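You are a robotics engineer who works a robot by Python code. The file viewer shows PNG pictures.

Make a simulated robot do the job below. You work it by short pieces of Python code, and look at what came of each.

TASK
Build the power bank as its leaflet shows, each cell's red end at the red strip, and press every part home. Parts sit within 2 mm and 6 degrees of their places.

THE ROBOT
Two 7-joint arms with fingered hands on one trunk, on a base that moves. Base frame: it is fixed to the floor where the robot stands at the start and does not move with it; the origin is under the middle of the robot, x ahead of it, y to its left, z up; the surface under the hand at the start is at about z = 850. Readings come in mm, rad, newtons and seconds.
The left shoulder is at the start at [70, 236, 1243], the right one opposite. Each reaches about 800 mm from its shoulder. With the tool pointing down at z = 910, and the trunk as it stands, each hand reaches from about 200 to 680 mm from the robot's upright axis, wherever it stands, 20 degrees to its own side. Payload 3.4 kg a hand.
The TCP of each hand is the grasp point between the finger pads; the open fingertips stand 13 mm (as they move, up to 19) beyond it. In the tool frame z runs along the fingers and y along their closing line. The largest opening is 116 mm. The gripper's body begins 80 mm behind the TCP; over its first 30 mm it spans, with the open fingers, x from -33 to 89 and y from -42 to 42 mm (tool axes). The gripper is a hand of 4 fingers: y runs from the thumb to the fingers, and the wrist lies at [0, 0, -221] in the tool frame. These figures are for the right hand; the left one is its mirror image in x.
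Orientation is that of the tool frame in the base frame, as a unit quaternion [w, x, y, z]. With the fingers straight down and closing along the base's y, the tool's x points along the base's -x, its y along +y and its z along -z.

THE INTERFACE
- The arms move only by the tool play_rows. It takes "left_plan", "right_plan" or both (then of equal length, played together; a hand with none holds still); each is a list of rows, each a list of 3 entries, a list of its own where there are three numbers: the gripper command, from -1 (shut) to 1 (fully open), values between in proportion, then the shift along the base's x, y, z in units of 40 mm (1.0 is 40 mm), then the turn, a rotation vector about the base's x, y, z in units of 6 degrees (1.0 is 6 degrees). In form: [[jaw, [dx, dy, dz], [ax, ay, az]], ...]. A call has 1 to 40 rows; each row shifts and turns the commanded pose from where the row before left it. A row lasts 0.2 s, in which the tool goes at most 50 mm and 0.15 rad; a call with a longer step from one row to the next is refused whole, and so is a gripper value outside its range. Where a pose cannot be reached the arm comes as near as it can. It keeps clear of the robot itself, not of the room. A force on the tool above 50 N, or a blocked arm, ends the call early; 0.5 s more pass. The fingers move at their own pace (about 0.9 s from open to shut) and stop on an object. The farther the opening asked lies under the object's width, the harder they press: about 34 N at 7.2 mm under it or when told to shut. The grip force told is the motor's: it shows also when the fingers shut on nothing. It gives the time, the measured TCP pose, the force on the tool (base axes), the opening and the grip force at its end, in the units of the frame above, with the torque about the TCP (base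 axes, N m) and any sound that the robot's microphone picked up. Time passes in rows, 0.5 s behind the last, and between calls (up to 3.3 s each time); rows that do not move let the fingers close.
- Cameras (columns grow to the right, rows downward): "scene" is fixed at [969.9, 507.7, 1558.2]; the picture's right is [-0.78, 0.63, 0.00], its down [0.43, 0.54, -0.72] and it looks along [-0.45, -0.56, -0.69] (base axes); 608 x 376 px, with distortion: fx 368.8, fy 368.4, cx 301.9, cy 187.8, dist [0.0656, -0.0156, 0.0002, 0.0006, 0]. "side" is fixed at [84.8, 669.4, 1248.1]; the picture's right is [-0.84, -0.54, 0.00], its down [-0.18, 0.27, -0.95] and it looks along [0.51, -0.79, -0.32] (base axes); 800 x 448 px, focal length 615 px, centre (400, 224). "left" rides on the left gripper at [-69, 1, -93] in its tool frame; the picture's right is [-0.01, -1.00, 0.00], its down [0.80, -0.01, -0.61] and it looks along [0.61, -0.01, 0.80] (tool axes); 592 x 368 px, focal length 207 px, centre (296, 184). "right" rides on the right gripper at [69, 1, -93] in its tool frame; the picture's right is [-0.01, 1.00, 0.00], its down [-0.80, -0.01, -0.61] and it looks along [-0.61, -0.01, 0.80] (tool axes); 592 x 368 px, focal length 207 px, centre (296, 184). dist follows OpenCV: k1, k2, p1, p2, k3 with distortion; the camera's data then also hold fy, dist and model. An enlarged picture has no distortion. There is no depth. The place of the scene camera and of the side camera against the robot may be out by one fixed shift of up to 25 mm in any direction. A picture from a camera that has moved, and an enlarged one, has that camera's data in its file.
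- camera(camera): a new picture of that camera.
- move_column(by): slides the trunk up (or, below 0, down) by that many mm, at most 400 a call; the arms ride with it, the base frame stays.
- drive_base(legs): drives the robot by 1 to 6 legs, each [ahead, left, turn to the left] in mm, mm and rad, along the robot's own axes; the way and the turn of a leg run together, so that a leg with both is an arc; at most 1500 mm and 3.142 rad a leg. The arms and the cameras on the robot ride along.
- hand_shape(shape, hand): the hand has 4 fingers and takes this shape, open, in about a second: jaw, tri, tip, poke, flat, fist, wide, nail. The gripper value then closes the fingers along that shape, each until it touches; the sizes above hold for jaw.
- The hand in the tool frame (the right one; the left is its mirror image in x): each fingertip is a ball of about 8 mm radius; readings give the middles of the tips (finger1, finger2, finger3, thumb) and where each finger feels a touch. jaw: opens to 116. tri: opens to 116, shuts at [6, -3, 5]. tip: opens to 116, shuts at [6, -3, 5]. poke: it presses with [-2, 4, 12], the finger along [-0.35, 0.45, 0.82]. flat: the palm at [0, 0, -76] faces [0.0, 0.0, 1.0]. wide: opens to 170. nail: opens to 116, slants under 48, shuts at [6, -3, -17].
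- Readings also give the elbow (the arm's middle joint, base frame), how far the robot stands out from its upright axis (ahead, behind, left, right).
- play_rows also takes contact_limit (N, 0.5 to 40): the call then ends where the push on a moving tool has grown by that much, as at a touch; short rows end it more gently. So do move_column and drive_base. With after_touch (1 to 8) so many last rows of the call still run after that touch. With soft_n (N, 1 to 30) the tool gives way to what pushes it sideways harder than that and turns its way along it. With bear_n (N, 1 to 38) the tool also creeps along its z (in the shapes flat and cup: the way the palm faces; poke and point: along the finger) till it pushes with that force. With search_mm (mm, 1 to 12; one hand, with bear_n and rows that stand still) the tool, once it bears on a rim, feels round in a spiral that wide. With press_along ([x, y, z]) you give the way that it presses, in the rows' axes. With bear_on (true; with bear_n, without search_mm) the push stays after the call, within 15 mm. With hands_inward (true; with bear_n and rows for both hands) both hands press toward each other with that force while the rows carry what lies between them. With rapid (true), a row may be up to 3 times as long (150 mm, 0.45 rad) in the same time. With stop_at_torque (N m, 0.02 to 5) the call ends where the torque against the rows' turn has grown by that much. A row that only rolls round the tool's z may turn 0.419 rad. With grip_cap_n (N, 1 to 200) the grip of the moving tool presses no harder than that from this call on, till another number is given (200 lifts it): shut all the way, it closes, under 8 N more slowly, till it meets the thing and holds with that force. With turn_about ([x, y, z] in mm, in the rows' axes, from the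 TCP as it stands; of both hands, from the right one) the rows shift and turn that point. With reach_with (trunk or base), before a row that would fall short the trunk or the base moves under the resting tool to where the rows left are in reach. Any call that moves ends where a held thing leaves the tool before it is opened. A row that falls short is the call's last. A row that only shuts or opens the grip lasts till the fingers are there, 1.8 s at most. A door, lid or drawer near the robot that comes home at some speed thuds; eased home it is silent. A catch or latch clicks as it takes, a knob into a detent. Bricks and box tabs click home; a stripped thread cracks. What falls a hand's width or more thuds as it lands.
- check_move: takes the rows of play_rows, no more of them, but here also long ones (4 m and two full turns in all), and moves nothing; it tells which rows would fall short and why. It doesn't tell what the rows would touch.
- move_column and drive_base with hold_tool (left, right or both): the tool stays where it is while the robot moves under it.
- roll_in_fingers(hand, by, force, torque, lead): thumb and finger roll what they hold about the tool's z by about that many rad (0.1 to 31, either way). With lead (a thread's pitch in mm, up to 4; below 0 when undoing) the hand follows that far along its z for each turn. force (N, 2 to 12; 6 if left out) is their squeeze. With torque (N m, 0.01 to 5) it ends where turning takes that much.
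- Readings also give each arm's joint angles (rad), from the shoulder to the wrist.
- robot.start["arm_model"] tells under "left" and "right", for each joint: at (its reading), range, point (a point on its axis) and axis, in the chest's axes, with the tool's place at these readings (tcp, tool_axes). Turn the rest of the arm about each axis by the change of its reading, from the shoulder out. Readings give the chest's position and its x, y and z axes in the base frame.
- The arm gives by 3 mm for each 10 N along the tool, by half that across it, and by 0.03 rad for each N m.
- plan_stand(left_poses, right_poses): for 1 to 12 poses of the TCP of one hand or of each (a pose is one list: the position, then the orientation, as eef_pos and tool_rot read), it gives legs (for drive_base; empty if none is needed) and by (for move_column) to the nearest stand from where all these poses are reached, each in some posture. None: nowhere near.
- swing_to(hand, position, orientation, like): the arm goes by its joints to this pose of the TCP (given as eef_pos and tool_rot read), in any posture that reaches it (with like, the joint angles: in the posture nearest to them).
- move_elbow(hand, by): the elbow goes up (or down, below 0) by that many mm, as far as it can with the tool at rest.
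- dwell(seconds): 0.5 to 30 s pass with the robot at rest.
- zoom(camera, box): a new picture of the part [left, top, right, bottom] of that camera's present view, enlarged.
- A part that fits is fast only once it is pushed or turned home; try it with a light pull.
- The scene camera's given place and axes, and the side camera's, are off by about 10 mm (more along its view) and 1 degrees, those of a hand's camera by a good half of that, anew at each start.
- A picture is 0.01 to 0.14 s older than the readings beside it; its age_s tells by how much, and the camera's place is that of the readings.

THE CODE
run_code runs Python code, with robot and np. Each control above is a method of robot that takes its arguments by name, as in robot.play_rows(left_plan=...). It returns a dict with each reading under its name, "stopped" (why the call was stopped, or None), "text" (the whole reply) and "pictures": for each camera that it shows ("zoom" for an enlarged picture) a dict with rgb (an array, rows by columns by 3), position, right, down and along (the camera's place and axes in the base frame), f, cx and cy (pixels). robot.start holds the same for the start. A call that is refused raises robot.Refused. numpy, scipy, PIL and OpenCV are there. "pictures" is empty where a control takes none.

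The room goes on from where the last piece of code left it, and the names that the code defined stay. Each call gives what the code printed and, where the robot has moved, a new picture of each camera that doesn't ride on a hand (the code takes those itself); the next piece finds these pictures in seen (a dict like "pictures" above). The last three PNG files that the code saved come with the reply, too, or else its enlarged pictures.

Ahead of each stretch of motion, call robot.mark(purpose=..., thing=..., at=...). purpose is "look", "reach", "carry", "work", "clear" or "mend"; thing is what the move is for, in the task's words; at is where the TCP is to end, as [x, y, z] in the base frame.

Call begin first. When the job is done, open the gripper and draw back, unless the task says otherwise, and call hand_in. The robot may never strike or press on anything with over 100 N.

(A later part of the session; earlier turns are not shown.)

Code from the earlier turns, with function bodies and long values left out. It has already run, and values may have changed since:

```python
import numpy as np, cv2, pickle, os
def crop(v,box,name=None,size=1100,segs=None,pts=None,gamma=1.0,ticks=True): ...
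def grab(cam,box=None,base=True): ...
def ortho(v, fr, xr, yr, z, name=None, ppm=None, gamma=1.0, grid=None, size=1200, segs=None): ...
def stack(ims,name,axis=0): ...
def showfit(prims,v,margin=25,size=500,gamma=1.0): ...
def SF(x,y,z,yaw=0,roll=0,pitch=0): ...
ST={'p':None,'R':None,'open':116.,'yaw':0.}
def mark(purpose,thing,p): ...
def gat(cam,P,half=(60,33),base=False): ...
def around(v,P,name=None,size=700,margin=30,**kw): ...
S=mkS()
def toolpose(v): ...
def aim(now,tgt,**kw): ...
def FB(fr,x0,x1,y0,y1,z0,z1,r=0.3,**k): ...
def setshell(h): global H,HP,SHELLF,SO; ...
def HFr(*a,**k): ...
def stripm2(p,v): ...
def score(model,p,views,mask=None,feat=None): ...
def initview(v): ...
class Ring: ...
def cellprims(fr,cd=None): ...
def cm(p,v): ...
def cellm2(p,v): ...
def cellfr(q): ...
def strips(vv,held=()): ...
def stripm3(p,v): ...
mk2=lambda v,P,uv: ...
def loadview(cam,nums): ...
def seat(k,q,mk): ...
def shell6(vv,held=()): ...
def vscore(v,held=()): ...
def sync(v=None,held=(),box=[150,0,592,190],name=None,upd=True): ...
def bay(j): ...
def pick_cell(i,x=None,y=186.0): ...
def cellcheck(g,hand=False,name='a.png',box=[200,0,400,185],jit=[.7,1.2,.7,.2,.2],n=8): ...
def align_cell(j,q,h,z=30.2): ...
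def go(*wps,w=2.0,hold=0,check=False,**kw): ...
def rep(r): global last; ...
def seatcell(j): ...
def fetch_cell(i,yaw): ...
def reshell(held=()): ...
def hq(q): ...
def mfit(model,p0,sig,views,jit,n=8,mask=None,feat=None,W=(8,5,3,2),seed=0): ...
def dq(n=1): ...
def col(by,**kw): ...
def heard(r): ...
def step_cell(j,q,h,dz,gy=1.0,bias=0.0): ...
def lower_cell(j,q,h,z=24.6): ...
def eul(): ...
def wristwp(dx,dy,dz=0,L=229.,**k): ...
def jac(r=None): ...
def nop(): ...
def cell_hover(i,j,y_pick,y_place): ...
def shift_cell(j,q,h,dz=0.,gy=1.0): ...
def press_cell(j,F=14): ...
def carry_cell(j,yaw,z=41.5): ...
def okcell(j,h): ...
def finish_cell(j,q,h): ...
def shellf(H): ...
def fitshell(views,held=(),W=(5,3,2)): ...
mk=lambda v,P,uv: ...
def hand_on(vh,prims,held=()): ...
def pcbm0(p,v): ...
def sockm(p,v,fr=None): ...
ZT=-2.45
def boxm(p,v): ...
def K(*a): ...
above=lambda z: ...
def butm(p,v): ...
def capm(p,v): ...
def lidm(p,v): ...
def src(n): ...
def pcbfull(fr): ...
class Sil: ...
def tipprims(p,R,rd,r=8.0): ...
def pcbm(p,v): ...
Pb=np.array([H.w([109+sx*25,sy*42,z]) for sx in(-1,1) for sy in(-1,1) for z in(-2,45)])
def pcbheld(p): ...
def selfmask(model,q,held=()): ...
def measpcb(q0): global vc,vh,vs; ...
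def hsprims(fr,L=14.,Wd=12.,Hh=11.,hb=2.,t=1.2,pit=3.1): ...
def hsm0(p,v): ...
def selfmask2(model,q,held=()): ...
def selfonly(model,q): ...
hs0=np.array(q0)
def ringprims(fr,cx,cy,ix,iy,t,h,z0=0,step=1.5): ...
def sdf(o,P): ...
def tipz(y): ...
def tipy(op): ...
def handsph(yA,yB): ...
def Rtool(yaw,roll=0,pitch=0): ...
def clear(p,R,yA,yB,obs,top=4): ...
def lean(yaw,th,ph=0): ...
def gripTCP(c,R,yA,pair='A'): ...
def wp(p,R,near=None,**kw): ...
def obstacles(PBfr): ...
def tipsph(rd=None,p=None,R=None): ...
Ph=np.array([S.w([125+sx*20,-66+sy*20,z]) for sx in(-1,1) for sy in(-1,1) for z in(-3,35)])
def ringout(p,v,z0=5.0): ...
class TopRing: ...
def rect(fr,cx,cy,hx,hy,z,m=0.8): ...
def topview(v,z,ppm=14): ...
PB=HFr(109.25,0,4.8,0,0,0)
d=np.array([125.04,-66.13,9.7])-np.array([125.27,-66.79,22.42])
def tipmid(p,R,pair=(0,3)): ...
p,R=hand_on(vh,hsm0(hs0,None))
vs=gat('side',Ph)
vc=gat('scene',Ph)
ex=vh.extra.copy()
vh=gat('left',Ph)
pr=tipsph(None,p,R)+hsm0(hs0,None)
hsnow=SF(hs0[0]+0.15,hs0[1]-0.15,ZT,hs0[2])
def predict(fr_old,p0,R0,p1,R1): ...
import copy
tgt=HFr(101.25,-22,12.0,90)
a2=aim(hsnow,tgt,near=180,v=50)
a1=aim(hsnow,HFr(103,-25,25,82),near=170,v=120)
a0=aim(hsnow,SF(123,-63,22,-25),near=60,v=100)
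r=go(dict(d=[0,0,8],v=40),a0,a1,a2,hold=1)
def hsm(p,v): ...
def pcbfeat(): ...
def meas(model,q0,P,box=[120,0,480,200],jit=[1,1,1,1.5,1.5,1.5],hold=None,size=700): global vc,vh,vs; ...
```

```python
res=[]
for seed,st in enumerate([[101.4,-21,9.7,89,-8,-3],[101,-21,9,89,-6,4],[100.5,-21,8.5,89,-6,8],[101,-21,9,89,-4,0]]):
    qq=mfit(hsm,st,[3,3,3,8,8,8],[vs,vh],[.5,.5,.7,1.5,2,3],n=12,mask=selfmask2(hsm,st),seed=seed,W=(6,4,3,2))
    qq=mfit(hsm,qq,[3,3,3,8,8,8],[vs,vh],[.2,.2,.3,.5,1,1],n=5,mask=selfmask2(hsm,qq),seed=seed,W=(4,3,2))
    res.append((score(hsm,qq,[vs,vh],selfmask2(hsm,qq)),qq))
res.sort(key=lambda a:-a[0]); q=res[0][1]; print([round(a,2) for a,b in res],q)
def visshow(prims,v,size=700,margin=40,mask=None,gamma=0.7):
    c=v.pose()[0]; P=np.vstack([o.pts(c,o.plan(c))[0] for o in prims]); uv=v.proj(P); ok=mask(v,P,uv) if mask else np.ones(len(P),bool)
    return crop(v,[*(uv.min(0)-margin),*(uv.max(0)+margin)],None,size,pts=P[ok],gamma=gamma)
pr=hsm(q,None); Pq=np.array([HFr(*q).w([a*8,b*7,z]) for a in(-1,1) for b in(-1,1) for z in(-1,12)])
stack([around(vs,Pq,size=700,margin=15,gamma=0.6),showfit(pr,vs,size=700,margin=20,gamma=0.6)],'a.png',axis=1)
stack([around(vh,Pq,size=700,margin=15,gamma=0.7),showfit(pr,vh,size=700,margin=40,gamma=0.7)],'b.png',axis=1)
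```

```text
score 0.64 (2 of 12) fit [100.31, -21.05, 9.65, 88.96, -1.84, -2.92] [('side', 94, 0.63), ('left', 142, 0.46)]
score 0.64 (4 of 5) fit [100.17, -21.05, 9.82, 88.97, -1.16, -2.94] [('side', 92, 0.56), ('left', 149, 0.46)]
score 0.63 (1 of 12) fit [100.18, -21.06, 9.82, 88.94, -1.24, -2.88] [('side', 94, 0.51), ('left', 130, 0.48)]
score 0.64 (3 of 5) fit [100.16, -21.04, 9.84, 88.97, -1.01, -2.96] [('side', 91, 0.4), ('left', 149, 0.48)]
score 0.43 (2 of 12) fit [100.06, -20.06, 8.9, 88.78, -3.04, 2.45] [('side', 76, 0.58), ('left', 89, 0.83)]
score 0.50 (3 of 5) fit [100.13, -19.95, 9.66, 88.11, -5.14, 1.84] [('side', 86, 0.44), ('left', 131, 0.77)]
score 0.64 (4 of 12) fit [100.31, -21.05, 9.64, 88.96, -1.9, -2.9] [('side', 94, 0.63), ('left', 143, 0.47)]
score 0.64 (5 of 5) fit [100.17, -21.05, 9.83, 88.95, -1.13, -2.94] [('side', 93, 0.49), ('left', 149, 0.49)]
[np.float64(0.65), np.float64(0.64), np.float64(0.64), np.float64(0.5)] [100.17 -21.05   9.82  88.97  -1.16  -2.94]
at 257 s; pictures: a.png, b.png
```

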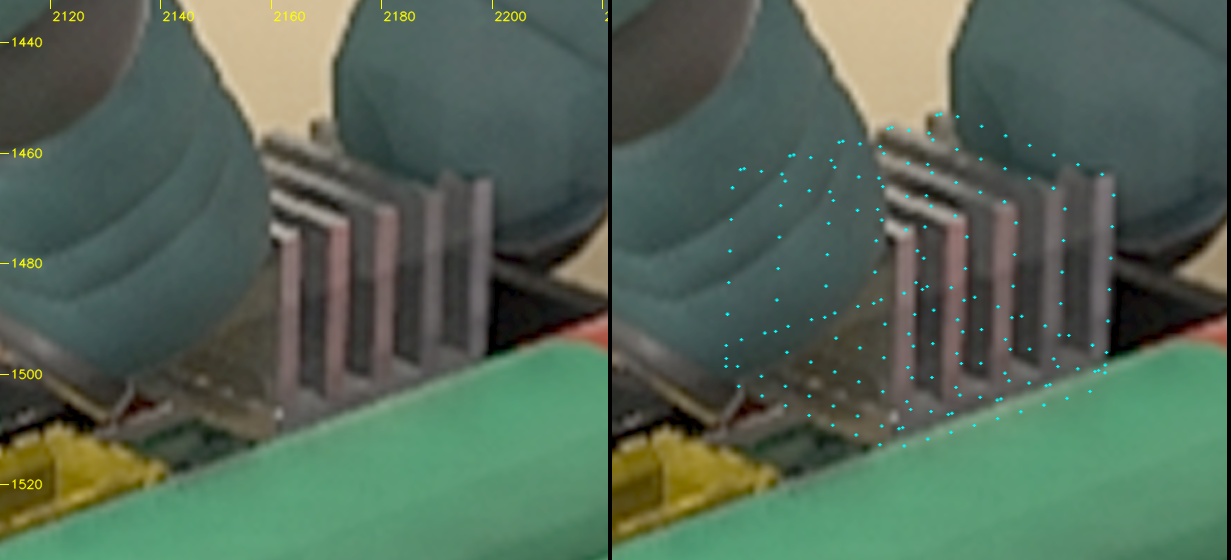

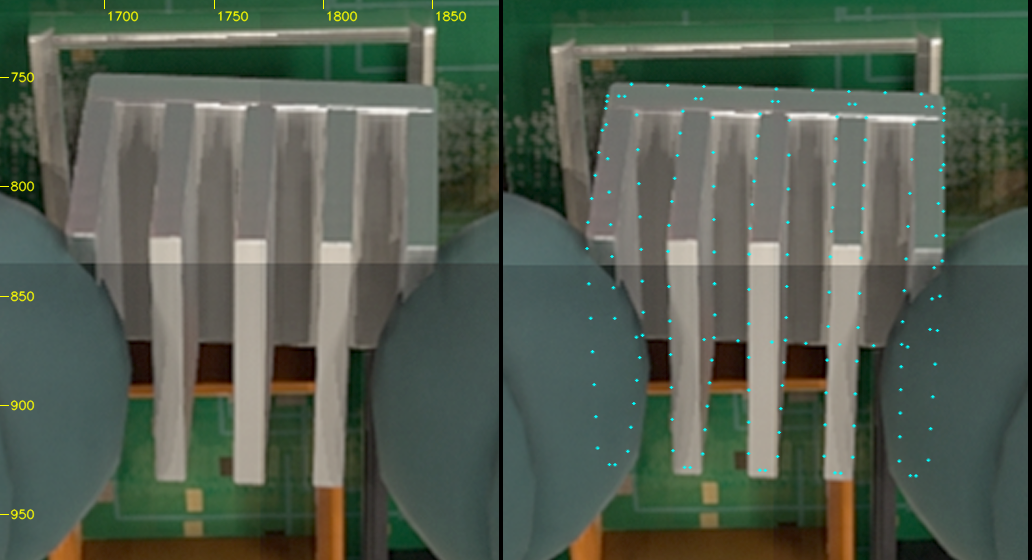

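```python
a=aim(HFr(*q),HFr(101.25,-22,8.7,90),n=2); print(a['p']-S.l(ST['p']),a)
r=go(a,contact_limit=2.5); print(heard(r),last['left_fingertips'],last.get('left_touch'))
def meas2(model,q0,P,box=[120,0,480,200],jit=[.6,.6,.8,1.5,2,2],use='sh',sig=[3,3,3,8,8,8],n=14):
    global vs,vc,vh
    vs=gat('side',P); vc=gat('scene',P)
    vh=grab('left',box,base=False); vh.read=last
    vv=([vs] if 's' in use else [])+([vc] if 'c' in use else [])
    try:
        sync(vh,held=model(q0,None),upd=False); vv+=[vh] if 'h' in use else []
    except Exception as e: print('sync fail',e)
    return refit(model,q0,vv,jit,sig,n)
def refit(model,q0,vv,jit=[.6,.6,.8,1.5,2,2],sig=[3,3,3,8,8,8],n=14):
    q=mfit(model,q0,sig,vv,jit,n=n,mask=selfmask2(model,q0),W=(6,4,3,2))
    q=mfit(model,q,sig,vv,np.array(jit)*0.5,n=n//2,mask=selfmask2(model,q),W=(4,3,2),seed=1)
    pr=model(q,None)
    stack([showfit(pr,vs,size=650,margin=30,gamma=0.7),showfit(pr,vc,size=650,margin=30,gamma=0.7)],'a.png',axis=1); stack([showfit(pr,vh,size=800,margin=70,gamma=0.7)],'b.png')
    return q
q=meas2(hsm,[101.25,-22,8.7,90,0,0],Pb)
```

```text
[ 1.58  0.57 -1.45] {'p': array([119.72, -22.61,  31.7 ]), 'yaw': np.float64(181.56596103810247), 'roll': np.float64(-2.687737500034422), 'pitch': np.float64(-9.846078016033506), 'n': 2}
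t 258.2 [118.4 -22.5  30. ] yrp [-178.7   -3.3   -9.5] F [ 0.3 -0.   0.3] M [-0.03 -0.02 -0.03] open 12.4 grip 8.1  
   rows 4 err [-1.29  0.09 -1.74] [-0.53  0.31 -0.31]
[] [[-18.8, 12.0, 3.7], [18.9, 5.3, 2.2], [19.3, -6.9, 0.6], [-18.8, -13.2, 4.8]] [[-19.0, 6.2, 5.7], None, None, [-18.8, -7.6, 6.3]]
   locate n 206 med 0.72 in1.5 0.79 extra [-0.09  0.4   0.3 ] [-0.62 -0.65  0.03] sd [0.13 0.08 0.05]
   true [118.43 -22.04  28.09] yaw -178.63 roll -2.76 pitch -9.51
   scores [0.64, 0.63, 0.63, 0.4, 0.3, 0.25, 0.24] true-cmd [-1.29  0.57 -3.61] [-0.04  0.32 -0.21]
score 0.66 (3 of 14) fit [100.82, -21.97, 8.81, 90.38, -0.05, 0.06] [('side', 81, 0.58), ('left', 132, 0.43)]
score 0.66 (6 of 7) fit [100.77, -21.96, 9.02, 90.43, 0.68, 0.01] [('side', 87, 0.2), ('left', 138, 0.5)]
at 258 s; pictures: scene, side, a.png, b.png
```

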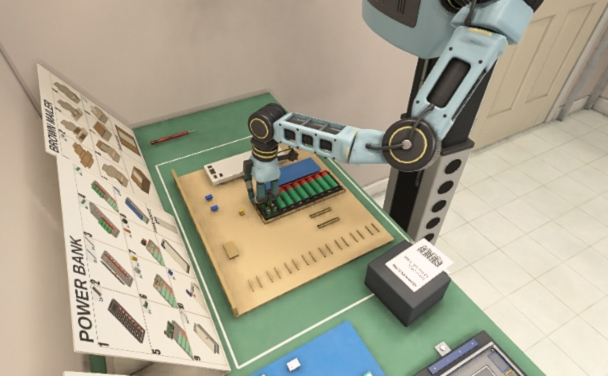

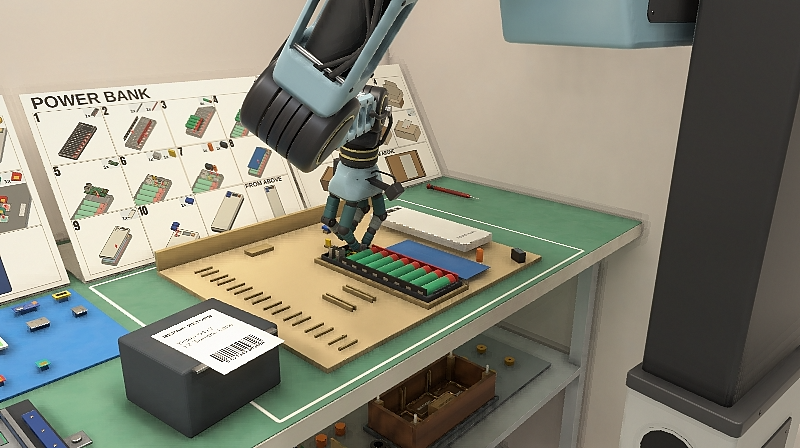

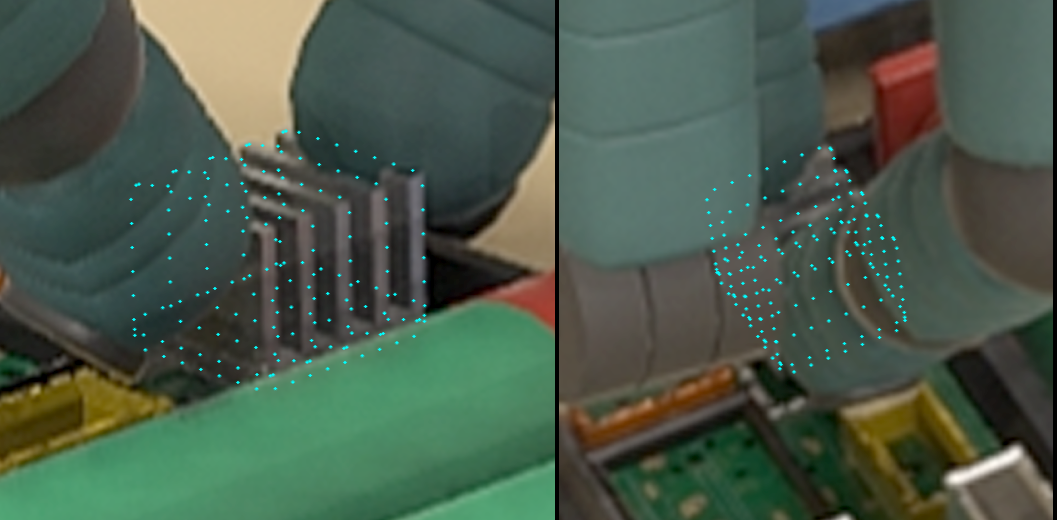

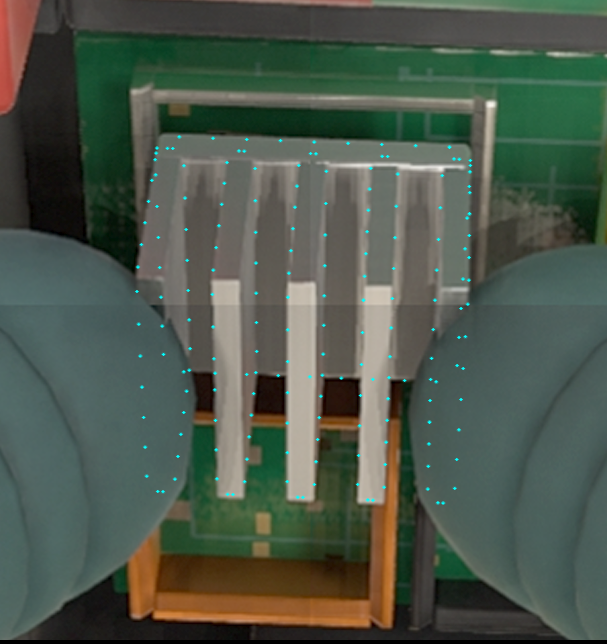

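```python
def rimm(p,v): return ringprims(H,p[0],p[1],p[2]-0.75,p[3]-0.75,0.75,p[4],z0=4.8,step=1.0)
pr=rimm([101.25,-22,7.2,8.2,6.1],None)
stack([showfit(pr,vh,size=700,margin=25,gamma=0.7),ortho(vh,H,(90,112),(-33,-11),6.1,ppm=30,grid=1,gamma=0.7)],'a.png',axis=1)
stack([ortho(vh,H,(90,112),(-33,-11),q[2],ppm=30,grid=1,gamma=0.7),ortho(vc,H,(90,112),(-33,-11),6.1,ppm=30,grid=1,gamma=0.7)],'b.png',axis=1)
```

```text
at 258 s; pictures: a.png, b.png
```

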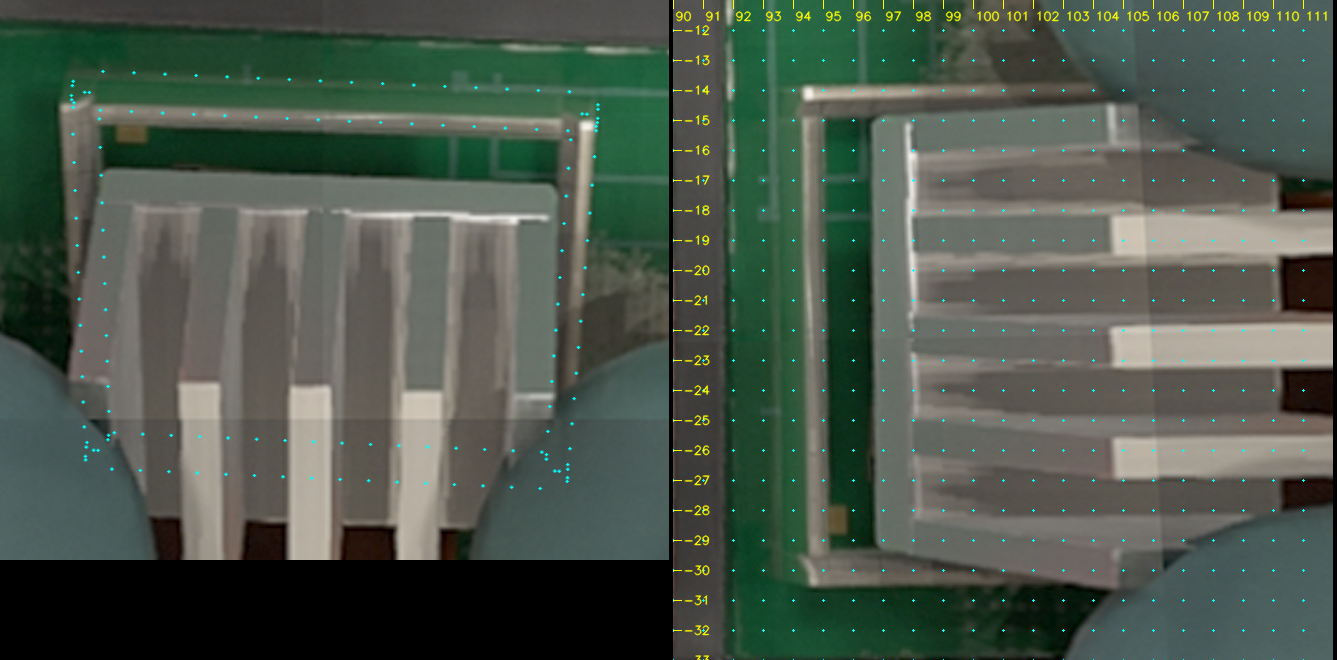

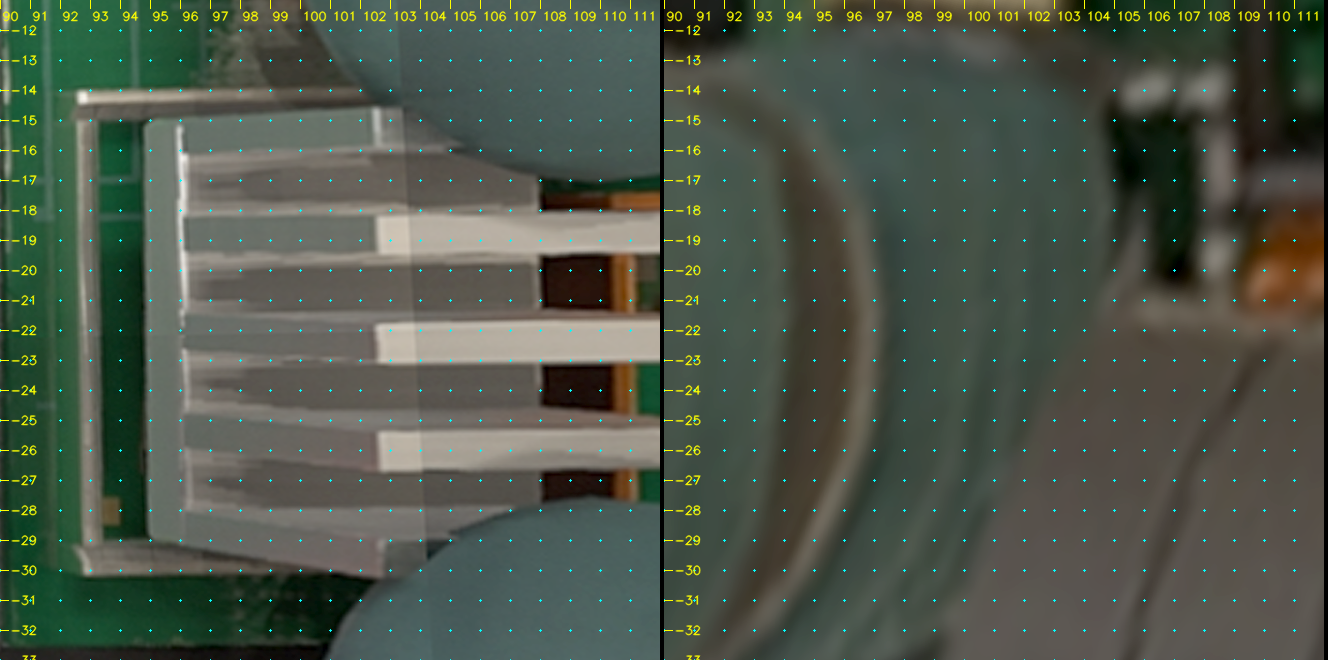

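```python
r=go(dict(d=[0.5,-0.15,-0.3],n=1),dict(d=[0,0,0],n=1),dict(d=[0,0,0],open=19,n=3),hold=1); print(heard(r),last['left_fingertips'],last.get('left_touch'))
q=meas2(hsm,[101.25,-22,4.9,90,0,0],Pb)
```

```text
t 260.0 [119.7 -23.1  28.9] yrp [-178.7   -3.2   -9.4] F [0.5 0.7 2.9] M [ 0.02  0.02 -0.03] open 19.3 grip 0.2  
   rows 8 err [-0.47 -0.35 -2.54] [-0.43  0.44 -0.31]
[] [[-19.0, 11.2, 1.6], [18.1, 8.7, 1.9], [18.8, -9.9, 2.0], [-18.9, -15.6, 2.6]] [None, None, None, [-20.4, -11.3, 7.7]]
   locate n 199 med 0.62 in1.5 0.82 extra [-0.23  0.35  0.29] [-0.15 -0.51 -0.34] sd [0.11 0.09 0.06]
   true [119.27 -22.47  27.95] yaw -178.65 roll -2.66 pitch -9.55
   scores [0.67, 0.65, 0.58, 0.56, 0.35, 0.32, 0.3] true-cmd [-0.95  0.29 -3.45] [ 0.06  0.29 -0.21]
score 0.35 (2 of 14) fit [99.3, -21.56, 6.85, 90.17, 6.28, 0.18] [('side', 71, 0.97), ('left', 130, 0.92)]
score 0.35 (5 of 7) fit [99.32, -21.53, 6.85, 89.97, 5.85, -0.01] [('side', 70, 0.97), ('left', 135, 1.0)]
at 260 s; pictures: scene, side, a.png, b.png
```

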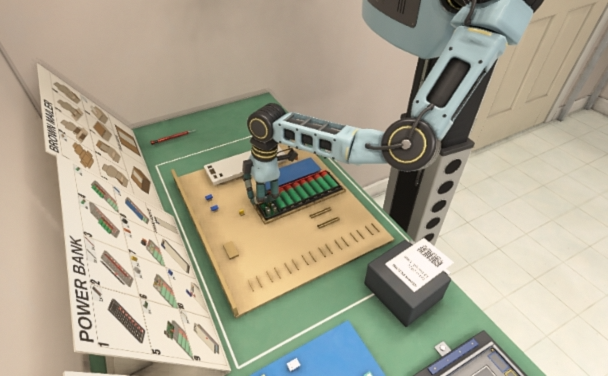

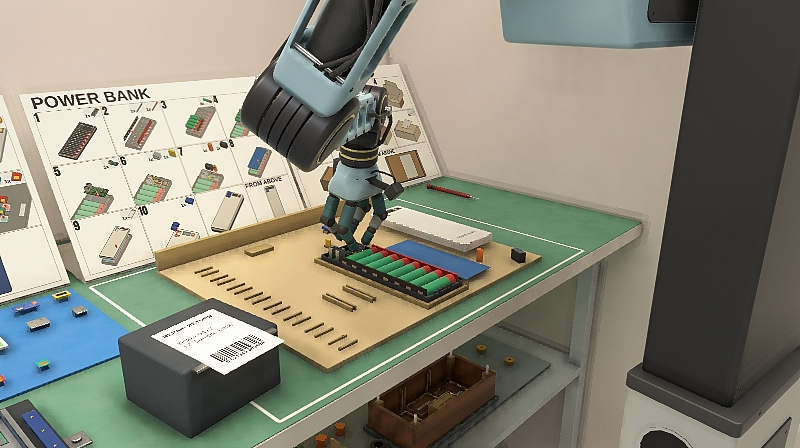

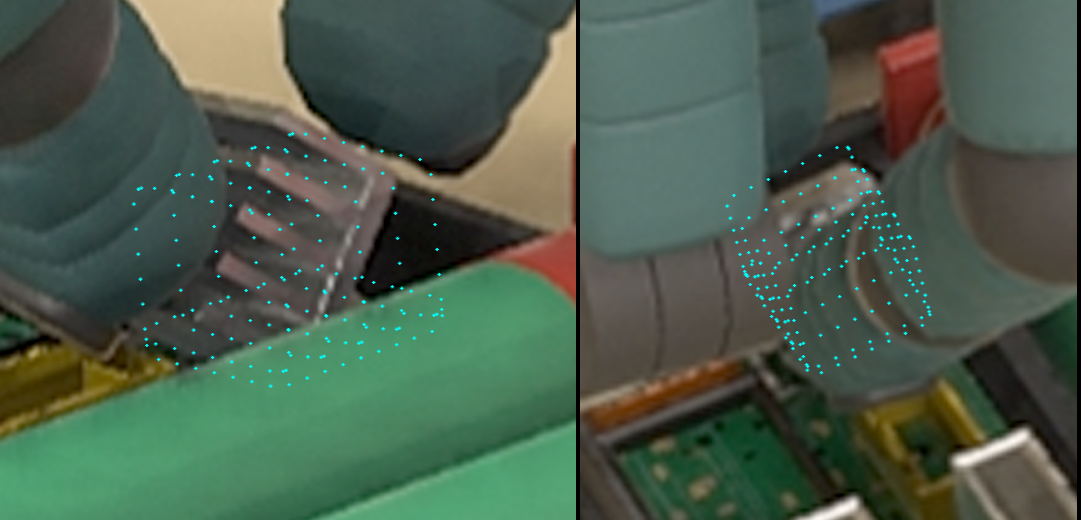

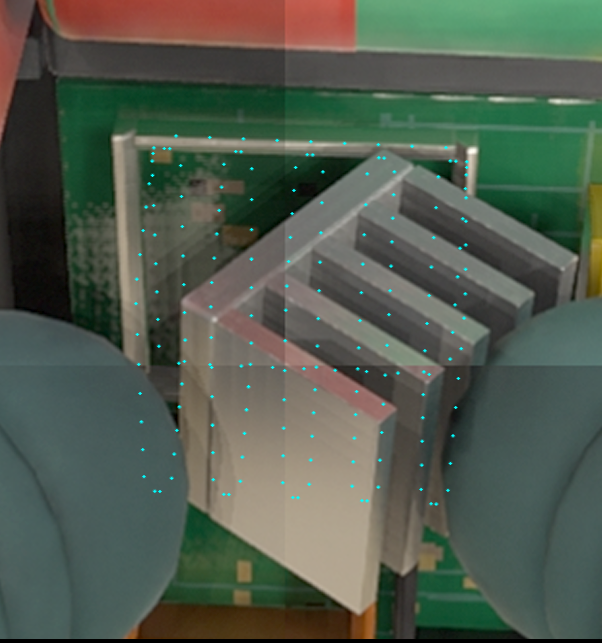

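```python
r=rep(robot.dwell(seconds=0.5)) if False else None
res=[]
for st in ([101.3,-19.5,11,90,0,55],[101.3,-19.5,11,90,0,-55],[101.3,-20.5,11,90,0,62],[101.3,-20.5,11,90,0,-62]):
    try:
        qq=mfit(hsm,st,[3,3,3,8,8,15],[vs,vh],[1,1,1,3,3,5],n=16,mask=selfmask2(hsm,st),W=(10,6,4,2))
        res.append((score(hsm,qq,[vs,vh],selfmask2(hsm,qq)),qq))
    except Exception as e: print(e)
res.sort(key=lambda a:-a[0]); q=refit(hsm,res[0][1],[vs,vh],sig=[3,3,3,8,8,15])
pt,Rt=toolpose(vh); print([np.round(H.l(pt+Rt@np.array(t)),1) for t in last['left_fingertips']])
F=HFr(*q); print(np.round([H.l(F.w([a*7,0,z])) for a in(-1,1) for z in(0,10.7)],1))
print(last['text'])
```

```text
score 0.53 (2 of 16) fit [101.28, -19.72, 7.88, 99.1, 12.14, 51.4] [('side', 73, 0.66), ('left', 62, 0.32)]
score 0.33 (5 of 16) fit [99.31, -19.13, 10.26, 97.45, -3.32, -54.66] [('side', 91, 1.05), ('left', 94, 1.13)]
score 0.39 (10 of 16) fit [101.47, -20.78, 8.25, 91.88, 7.17, 55.41] [('side', 74, 0.59), ('left', 66, 1.12)]
score 0.32 (6 of 16) fit [99.42, -19.01, 11.03, 92.2, -10.29, -55.22] [('side', 90, 0.8), ('left', 93, 1.06)]
score 0.51 (5 of 14) fit [101.24, -19.73, 7.94, 98.84, 12.07, 51.47] [('side', 97, 0.71), ('left', 69, 0.27)]
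score 0.51 (5 of 7) fit [101.25, -19.74, 7.94, 98.86, 12.03, 51.51] [('side', 98, 0.74), ('left', 68, 0.43)]
[array([101.3, -33.8,  23.8]), array([137.9, -30.4,  29.5]), array([138.3, -11.8,  28.6]), array([101.1,  -7.1,  21.5])]
[[101.9 -24.   13.4]
 [102.9 -15.6  19.9]
 [100.6 -15.4   2.5]
 [101.5  -7.    9. ]]
time: 260.0
left_eef_pos: [666.0, -74.7, 888.2]
left_tool_rot: [0.035, 0.994, -0.072, 0.079]
left_contact_force: [-0.1, 0.0, 1.3]
left_mean force: [0.59, 0.6, 2.88]
left_moment: [0.02, 0.02, -0.03]
left_opening: 19.3
left_grip_force: 0.2
left_shape: tip
left_fingertips: [[-19.0, 11.2, 1.6], [18.1, 8.7, 1.9], [18.8, -9.9, 2.0], [-18.9, -15.6, 2.6]]
left_touch: [-, -, -, [-20.4, -11.3, 7.7]]
left_joint angles: [0.552, 0.291, -1.04, 1.45, -2.641, 1.393, 2.623]
left_elbow: [501.8, 219.0, 1146.9]
right_eef_pos: [515.6, -270.8, 1310.7]
right_tool_rot: [-0.001, 0.14, 0.99, 0.0]
right_contact_force: [0.3, 0.1, -0.5]
right_mean force: [0.19, -0.03, -0.05]
right_moment: [0.02, 0.0, 0.03]
right_opening: 115.7
right_grip_force: 0.0
right_shape: jaw
right_fingertips: [[19.1, 66.6, 5.1], [-18.8, 66.3, 4.9], [-19.2, -65.7, 5.2], [18.8, -66.4, 5.3]]
right_joint angles: [-0.218, 2.562, 0.602, 2.053, -0.625, 1.299, 2.344]
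right_elbow: [239.5, -396.4, 1593.4]
left joints allow a turn about the tool's z of: [6.109, -0.524]
trunk travel left (down, up): [-873.0, 67.0]
robot x, y, heading: [202.4, 1.1, -0.278]
stands out: [493.0, 263.0, 365.0, 447.0]
chest position: [206.9, -1.3, 1365.6]
chest axes: [[0.9608, -0.2773, -0.0021], [0.2773, 0.9608, 0.0004], [0.0019, -0.0009, 1.0]]
stops so far: 1
at 260 s; pictures: a.png, b.png
```

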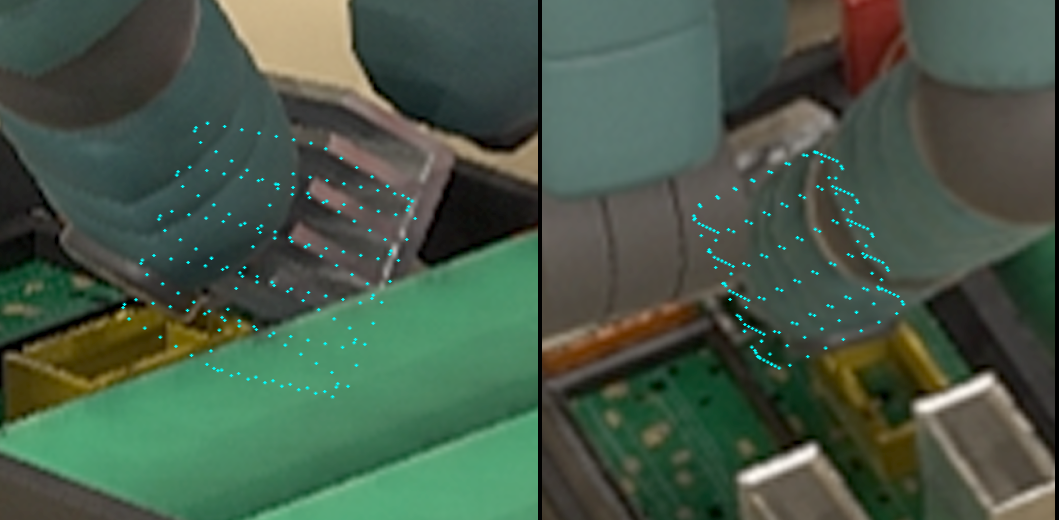

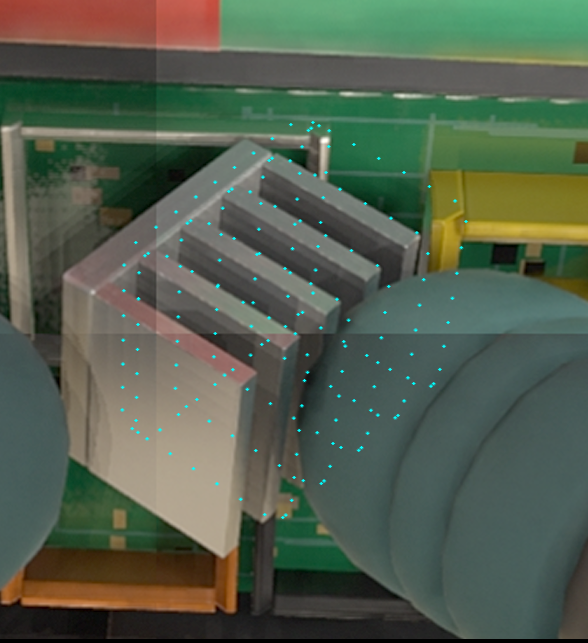

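```python
F=HFr(*q); res=[]
for k in(1,1.0):
  for yw,rl in((90,0),(94,5),(98,10)):
    o=H.l(F.w([-3.19*k,0,0])); st=[o[0],o[1],o[2],yw,rl,52]
    qq=mfit(hsm,st,[3,3,3,8,8,15],[vs,vh],[.6,.6,.6,2,2,3],n=12,mask=selfmask2(hsm,st),W=(8,5,3,2))
    res.append((score(hsm,qq,[vs,vh],selfmask2(hsm,qq)),qq))
  break
res.sort(key=lambda a:-a[0]); q=refit(hsm,res[0][1],[vs,vh],jit=[.3,.3,.3,1,1,1],sig=[3,3,3,8,8,15])
F=HFr(*q); print(np.round([H.l(F.w([a*7,b*6,z])) for a in(-1,1) for z in(0,10.7) for b in(-1,1)],1)); print('com',H.l(F.w([0,0,4.4])))
```

```text
score 0.52 (2 of 12) fit [101.46, -21.75, 10.69, 99.28, 13.35, 53.27] [('side', 104, 0.51), ('left', 88, 0.67)]
score 0.51 (8 of 12) fit [102.35, -22.64, 10.13, 100.74, 15.32, 53.19] [('side', 74, 0.52), ('left', 82, 0.69)]
score 0.51 (6 of 12) fit [101.34, -21.93, 10.58, 97.83, 13.12, 52.67] [('side', 96, 0.7), ('left', 87, 0.66)]
score 0.54 (9 of 14) fit [102.62, -22.68, 9.72, 99.62, 11.91, 51.1] [('side', 89, 0.63), ('left', 89, 0.55)]
score 0.53 (6 of 7) fit [102.6, -22.71, 9.71, 100.2, 12.55, 51.3] [('side', 101, 0.71), ('left', 94, 0.58)]
[[109.3 -27.   14.4]
 [ 97.4 -27.1  16. ]
 [110.2 -18.5  20.9]
 [ 98.3 -18.6  22.5]
 [107.8 -18.4   3.4]
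 [ 95.9 -18.4   5.1]
 [108.6  -9.9  10. ]
 [ 96.7 -10.   11.6]]
com [102.95 -19.24  12.4 ]
at 260 s; pictures: a.png, b.png
```

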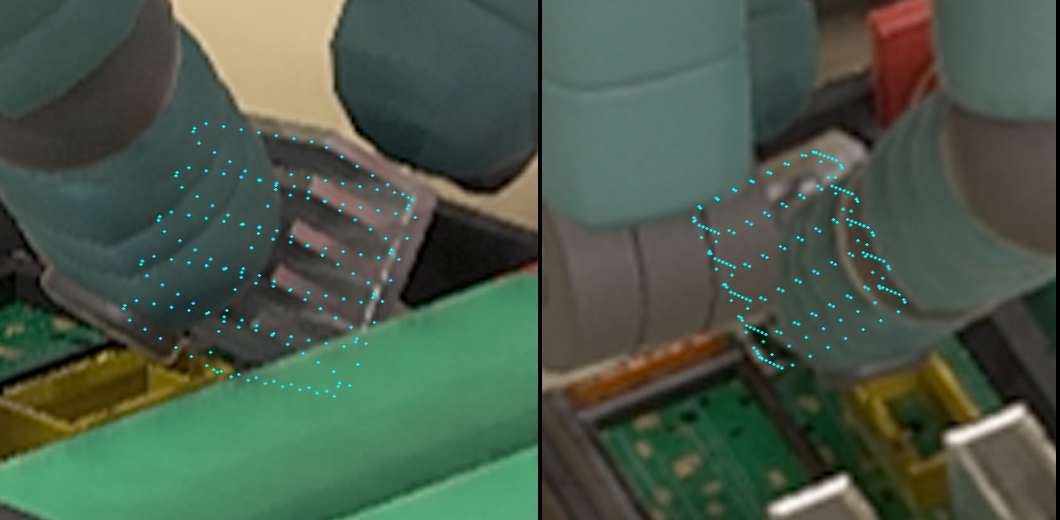

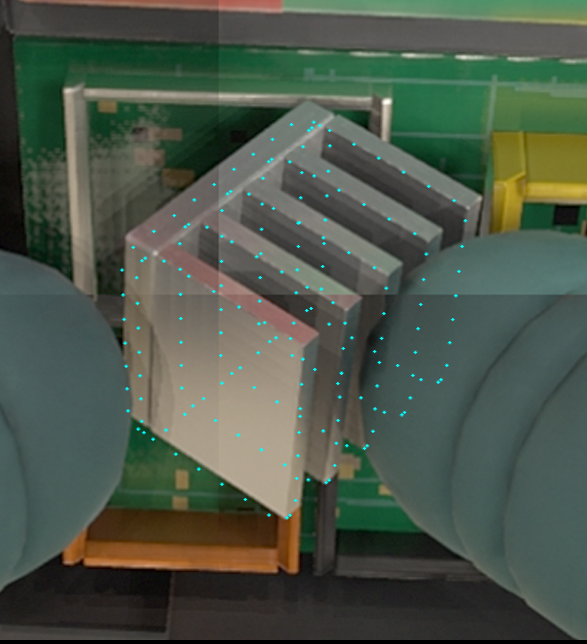

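```python
crop(vh,[1660,700,1920,960],'a.png',size=1040,gamma=0.7); crop(vs,[2120,1430,2220,1530],'b.png',size=1000,gamma=0.6)
```

```text
at 260 s; pictures: a.png, b.png
```

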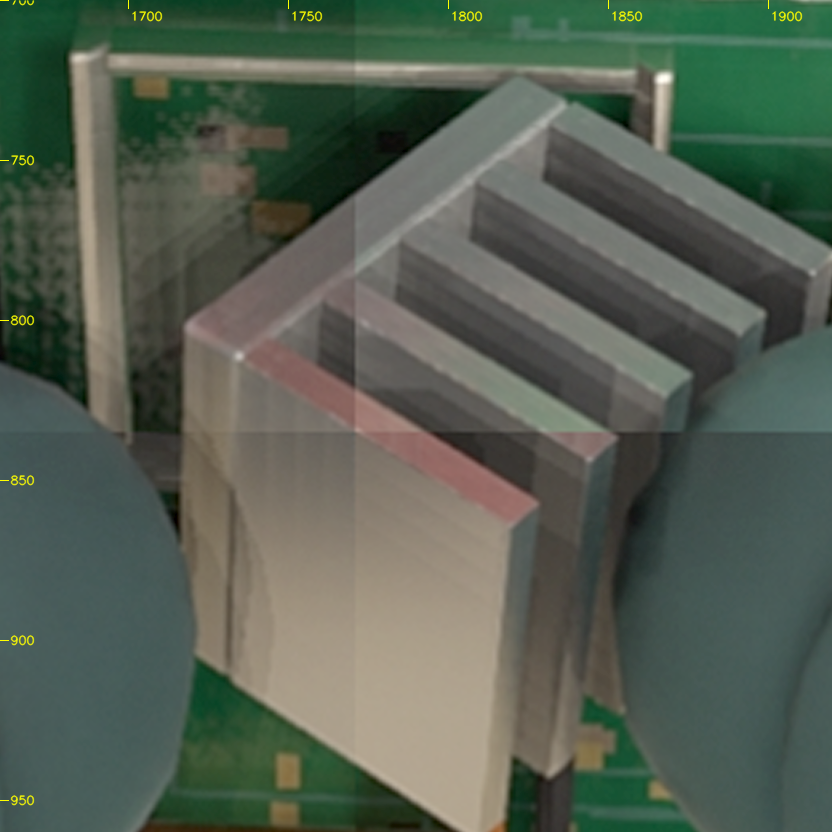

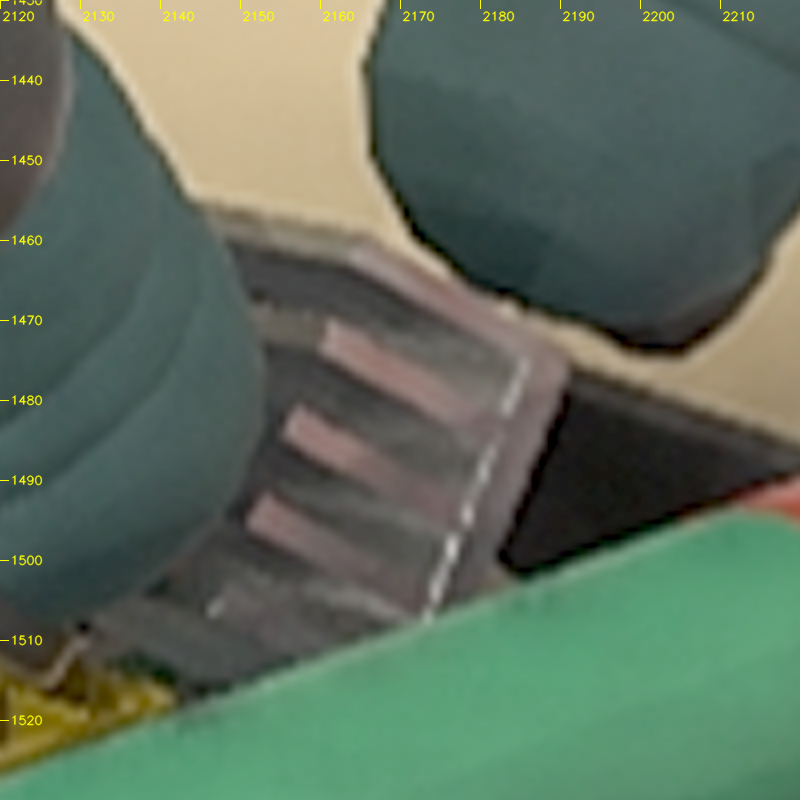

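```python
from scipy.optimize import least_squares
ph=[((-7,6,0),(185,322)),((7,6,0),(520,74)),((-7,6,10.7),(511,527)),((-5.8,6,10.7),(539,503)),((-3.8,6,10.7),(588,461)),((-2.6,6,10.7),(616,437)),((-.6,6,10.7),(667,397)),((.6,6,10.7),(692,375)),((2.6,6,10.7),(740,335)),((3.8,6,10.7),(766,314)),((5.8,6,10.7),(812,276)),((-3.8,-6,10.7),(549,779)),((-7,-6,1.5),(230,680))]
ps=[((-6.4,6,10.7),(357,251)),((-3.2,6,10.7),(326,334)),((0,6,10.7),(293,418)),((3.2,6,10.7),(256,505)),((-7,6,0),(570,372))]
def resid(p):
    F=HFr(*p[:6]); sc=np.array([1,1,p[6]/10.7]); r=[]
    for L,v,o,s in((ph,vh,(1660,700),3.2),(ps,vs,(2120,1430),8.)):
        r.append((v.proj(F.w(np.array([a for a,b in L])*sc))-(np.array([b for a,b in L])/s+o-0.5)).ravel())
    return np.concatenate(r)
s=least_squares(resid,[101.5,-22,11,90,0,55,10.7]); print(s.x,np.abs(s.fun).max(),np.abs(s.fun).mean()); q=s.x[:6]
F=HFr(*q); print(np.round([H.l(F.w([a*7,b*6,z])) for a in(-1,1) for z in(0,s.x[6]) for b in(-1,1)],1)); print('com',H.l(F.w([0,0,4.4])))
pr=hsm(q,None); stack([showfit(pr,vs,size=600,margin=30,gamma=0.7),showfit(pr,vh,size=600,margin=40,gamma=0.7)],'a.png',axis=1)
```

```text
[100.84 -22.55  11.11  97.67  11.57  52.12  10.83] 1.9313353435268255 0.5980685994900372
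[[107.4 -27.   15.9]
 [ 95.5 -26.6  17.4]
 [108.4 -18.4  22.4]
 [ 96.5 -18.1  23.9]
 [106.2 -18.4   4.8]
 [ 94.3 -18.1   6.3]
 [107.3  -9.9  11.4]
 [ 95.3  -9.5  12.8]]
com [101.26 -19.06  13.76]
at 260 s; pictures: a.png
```

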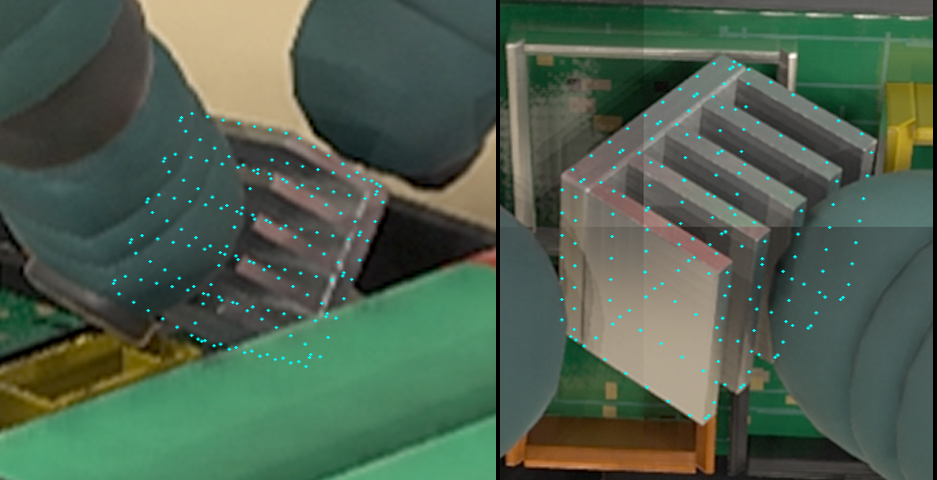

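```python
mark('mend','heat sink',S.l(ST['p'])+[0,-5.5,2.4])
r=go(dict(d=[0,-0.7,1.2],n=1),dict(d=[0,-4.8,1.2],n=4),contact_limit=4); print(heard(r),last['left_fingertips'],last.get('left_touch'))
q=meas2(hsm,[101,-25,5.6,90,0,-5],Pb,jit=[1,1.5,.7,3,3,4],n=20)
pt,Rt=toolpose(vh); print([np.round(H.l(pt+Rt@np.array(t)),1) for t in last['left_fingertips']])
```

```text
t 261.8 [118.9 -28.9  32.1] yrp [-178.7   -3.1   -9.5] F [-0.3  0.1  1.3] M [0.01 0.04 0.  ] open 18.6 grip 0.2  
   rows 7 err [-1.34 -0.67 -1.74] [-0.42  0.32 -0.3 ]
[] [[-19.0, 11.2, 1.6], [18.1, 8.7, 1.9], [18.7, -10.8, 3.2], [-18.5, -14.9, 3.0]] [None, None, None, [-21.0, -12.7, 9.7]]
   locate n 193 med 0.62 in1.5 0.78 extra [-0.06  0.25  0.23] [ 0.04 -0.81 -0.37] sd [0.13 0.1  0.06]
   true [120.24 -27.21  30.87] yaw -178.68 roll -2.81 pitch -9.49
   scores [0.66, 0.66, 0.52, 0.51, 0.39, 0.32, 0.28] true-cmd [ 0.02  1.05 -2.93] [-0.08  0.35 -0.26]
score 0.37 (7 of 20) fit [103.43, -26.83, 5.09, 91.58, 6.37, -1.4] [('side', 45, 0.88), ('left', 96, 1.18)]
score 0.36 (6 of 10) fit [104.59, -26.95, 3.76, 89.78, 7.42, 0.75] [('side', 69, 0.91), ('left', 96, 1.14)]
[array([102.2, -38.5,  26.8]), array([138.8, -35.2,  32.4]), array([139.3, -15.8,  30.2]), array([102.6, -12.5,  24.1])]
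at 262 s; pictures: scene, side, a.png, b.png
```

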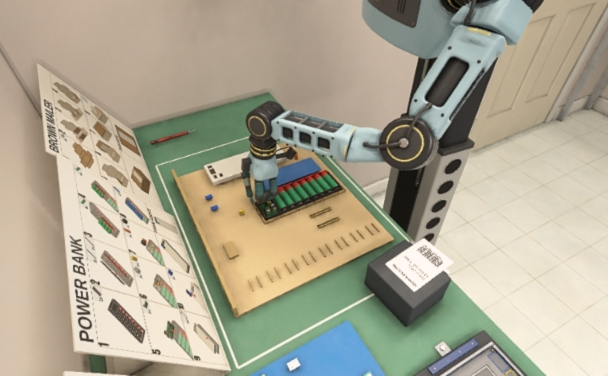

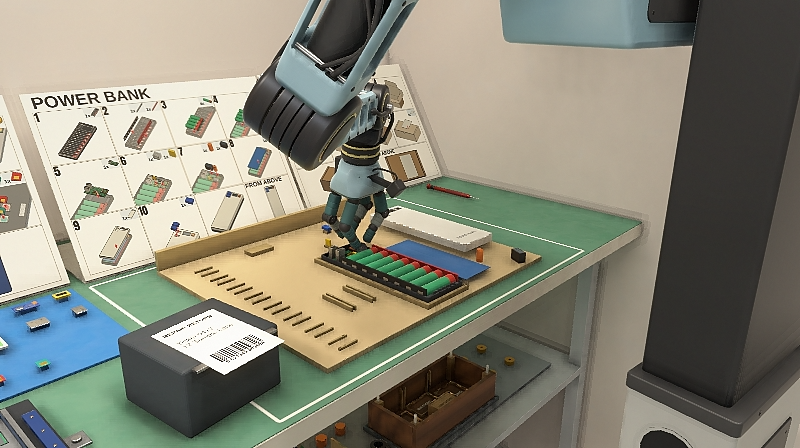

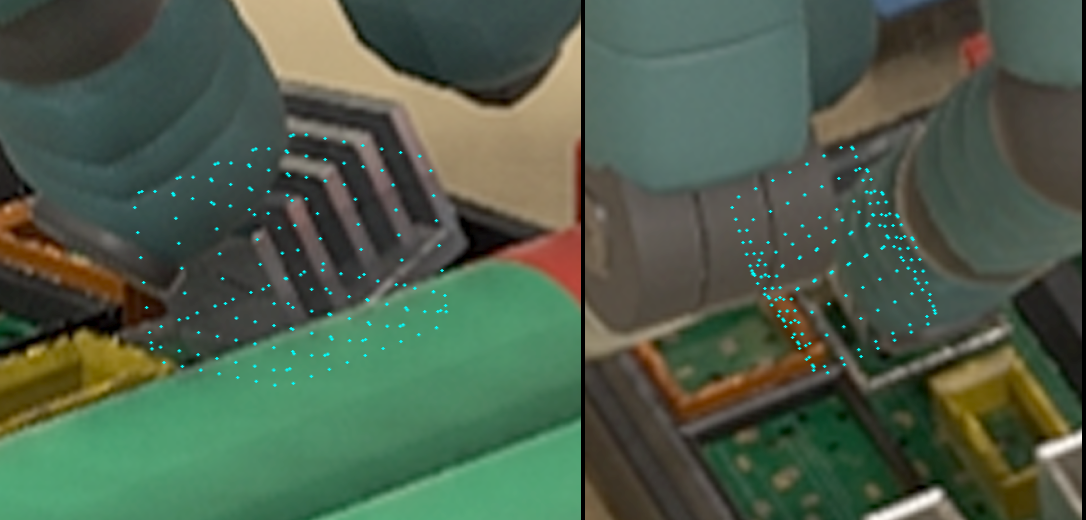

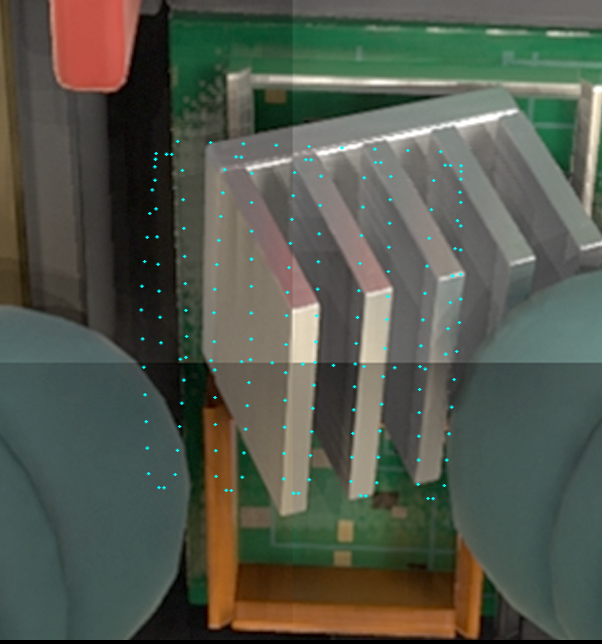

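```python
mark('mend','heat sink',S.l(ST['p'])+[0,0,4.5])
r=go(dict(d=[0,0,4.5],n=3),dict(d=[0,0,0],n=1),dict(d=[0,0,0],open=0,roll=0.3,n=3),hold=1); print(heard(r),last['left_fingertips'],last.get('left_touch'))
q=meas2(hsm,[101.2,-24.5,5.6,90,0,5],Pb,jit=[1,1.5,.7,3,3,4],n=24)
pt,Rt=toolpose(vh); print([np.round(H.l(pt+Rt@np.array(t)),1) for t in last['left_fingertips']])
```

```text
t 264.5 [119.  -29.4  36.1] yrp [-178.7   -0.    -9.6] F [-0.2  0.2 -0.1] M [-0.    0.02 -0.01] open 0.1 grip 7.8  
   rows 10 err [-1.26 -1.17 -2.24] [-0.28  0.28 -0.31]
[] [[-19.2, 6.8, 3.4], [18.6, 6.6, 5.0], [18.8, -6.0, 5.2], [-17.6, -5.8, 3.1]] None
   locate n 186 med 0.49 in1.5 0.77 extra [-0.04  0.26  0.12] [ 1.68 -0.61  0.43] sd [0.1  0.1  0.07]
   true [119.27 -27.44  35.48] yaw -178.69 roll 0.09 pitch -9.63
   scores [0.64, 0.43, 0.41, 0.4, 0.4, 0.3, 0.27] true-cmd [-0.96  0.82 -2.82] [-0.17  0.21 -0.29]
score 0.52 (2 of 24) fit [99.81, -25.94, 6.92, 88.05, -1.93, 0.92] [('side', 76, 0.65), ('left', 126, 0.69)]
score 0.64 (5 of 12) fit [99.52, -25.66, 6.84, 89.56, -0.51, -0.39] [('side', 85, 0.25), ('left', 137, 0.47)]
[array([101.4, -34.3,  28.9]), array([138.9, -33.2,  33.7]), array([138.8, -20.6,  33.5]), array([102.6, -21.6,  29.5])]
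at 265 s; pictures: scene, side, a.png, b.png
```

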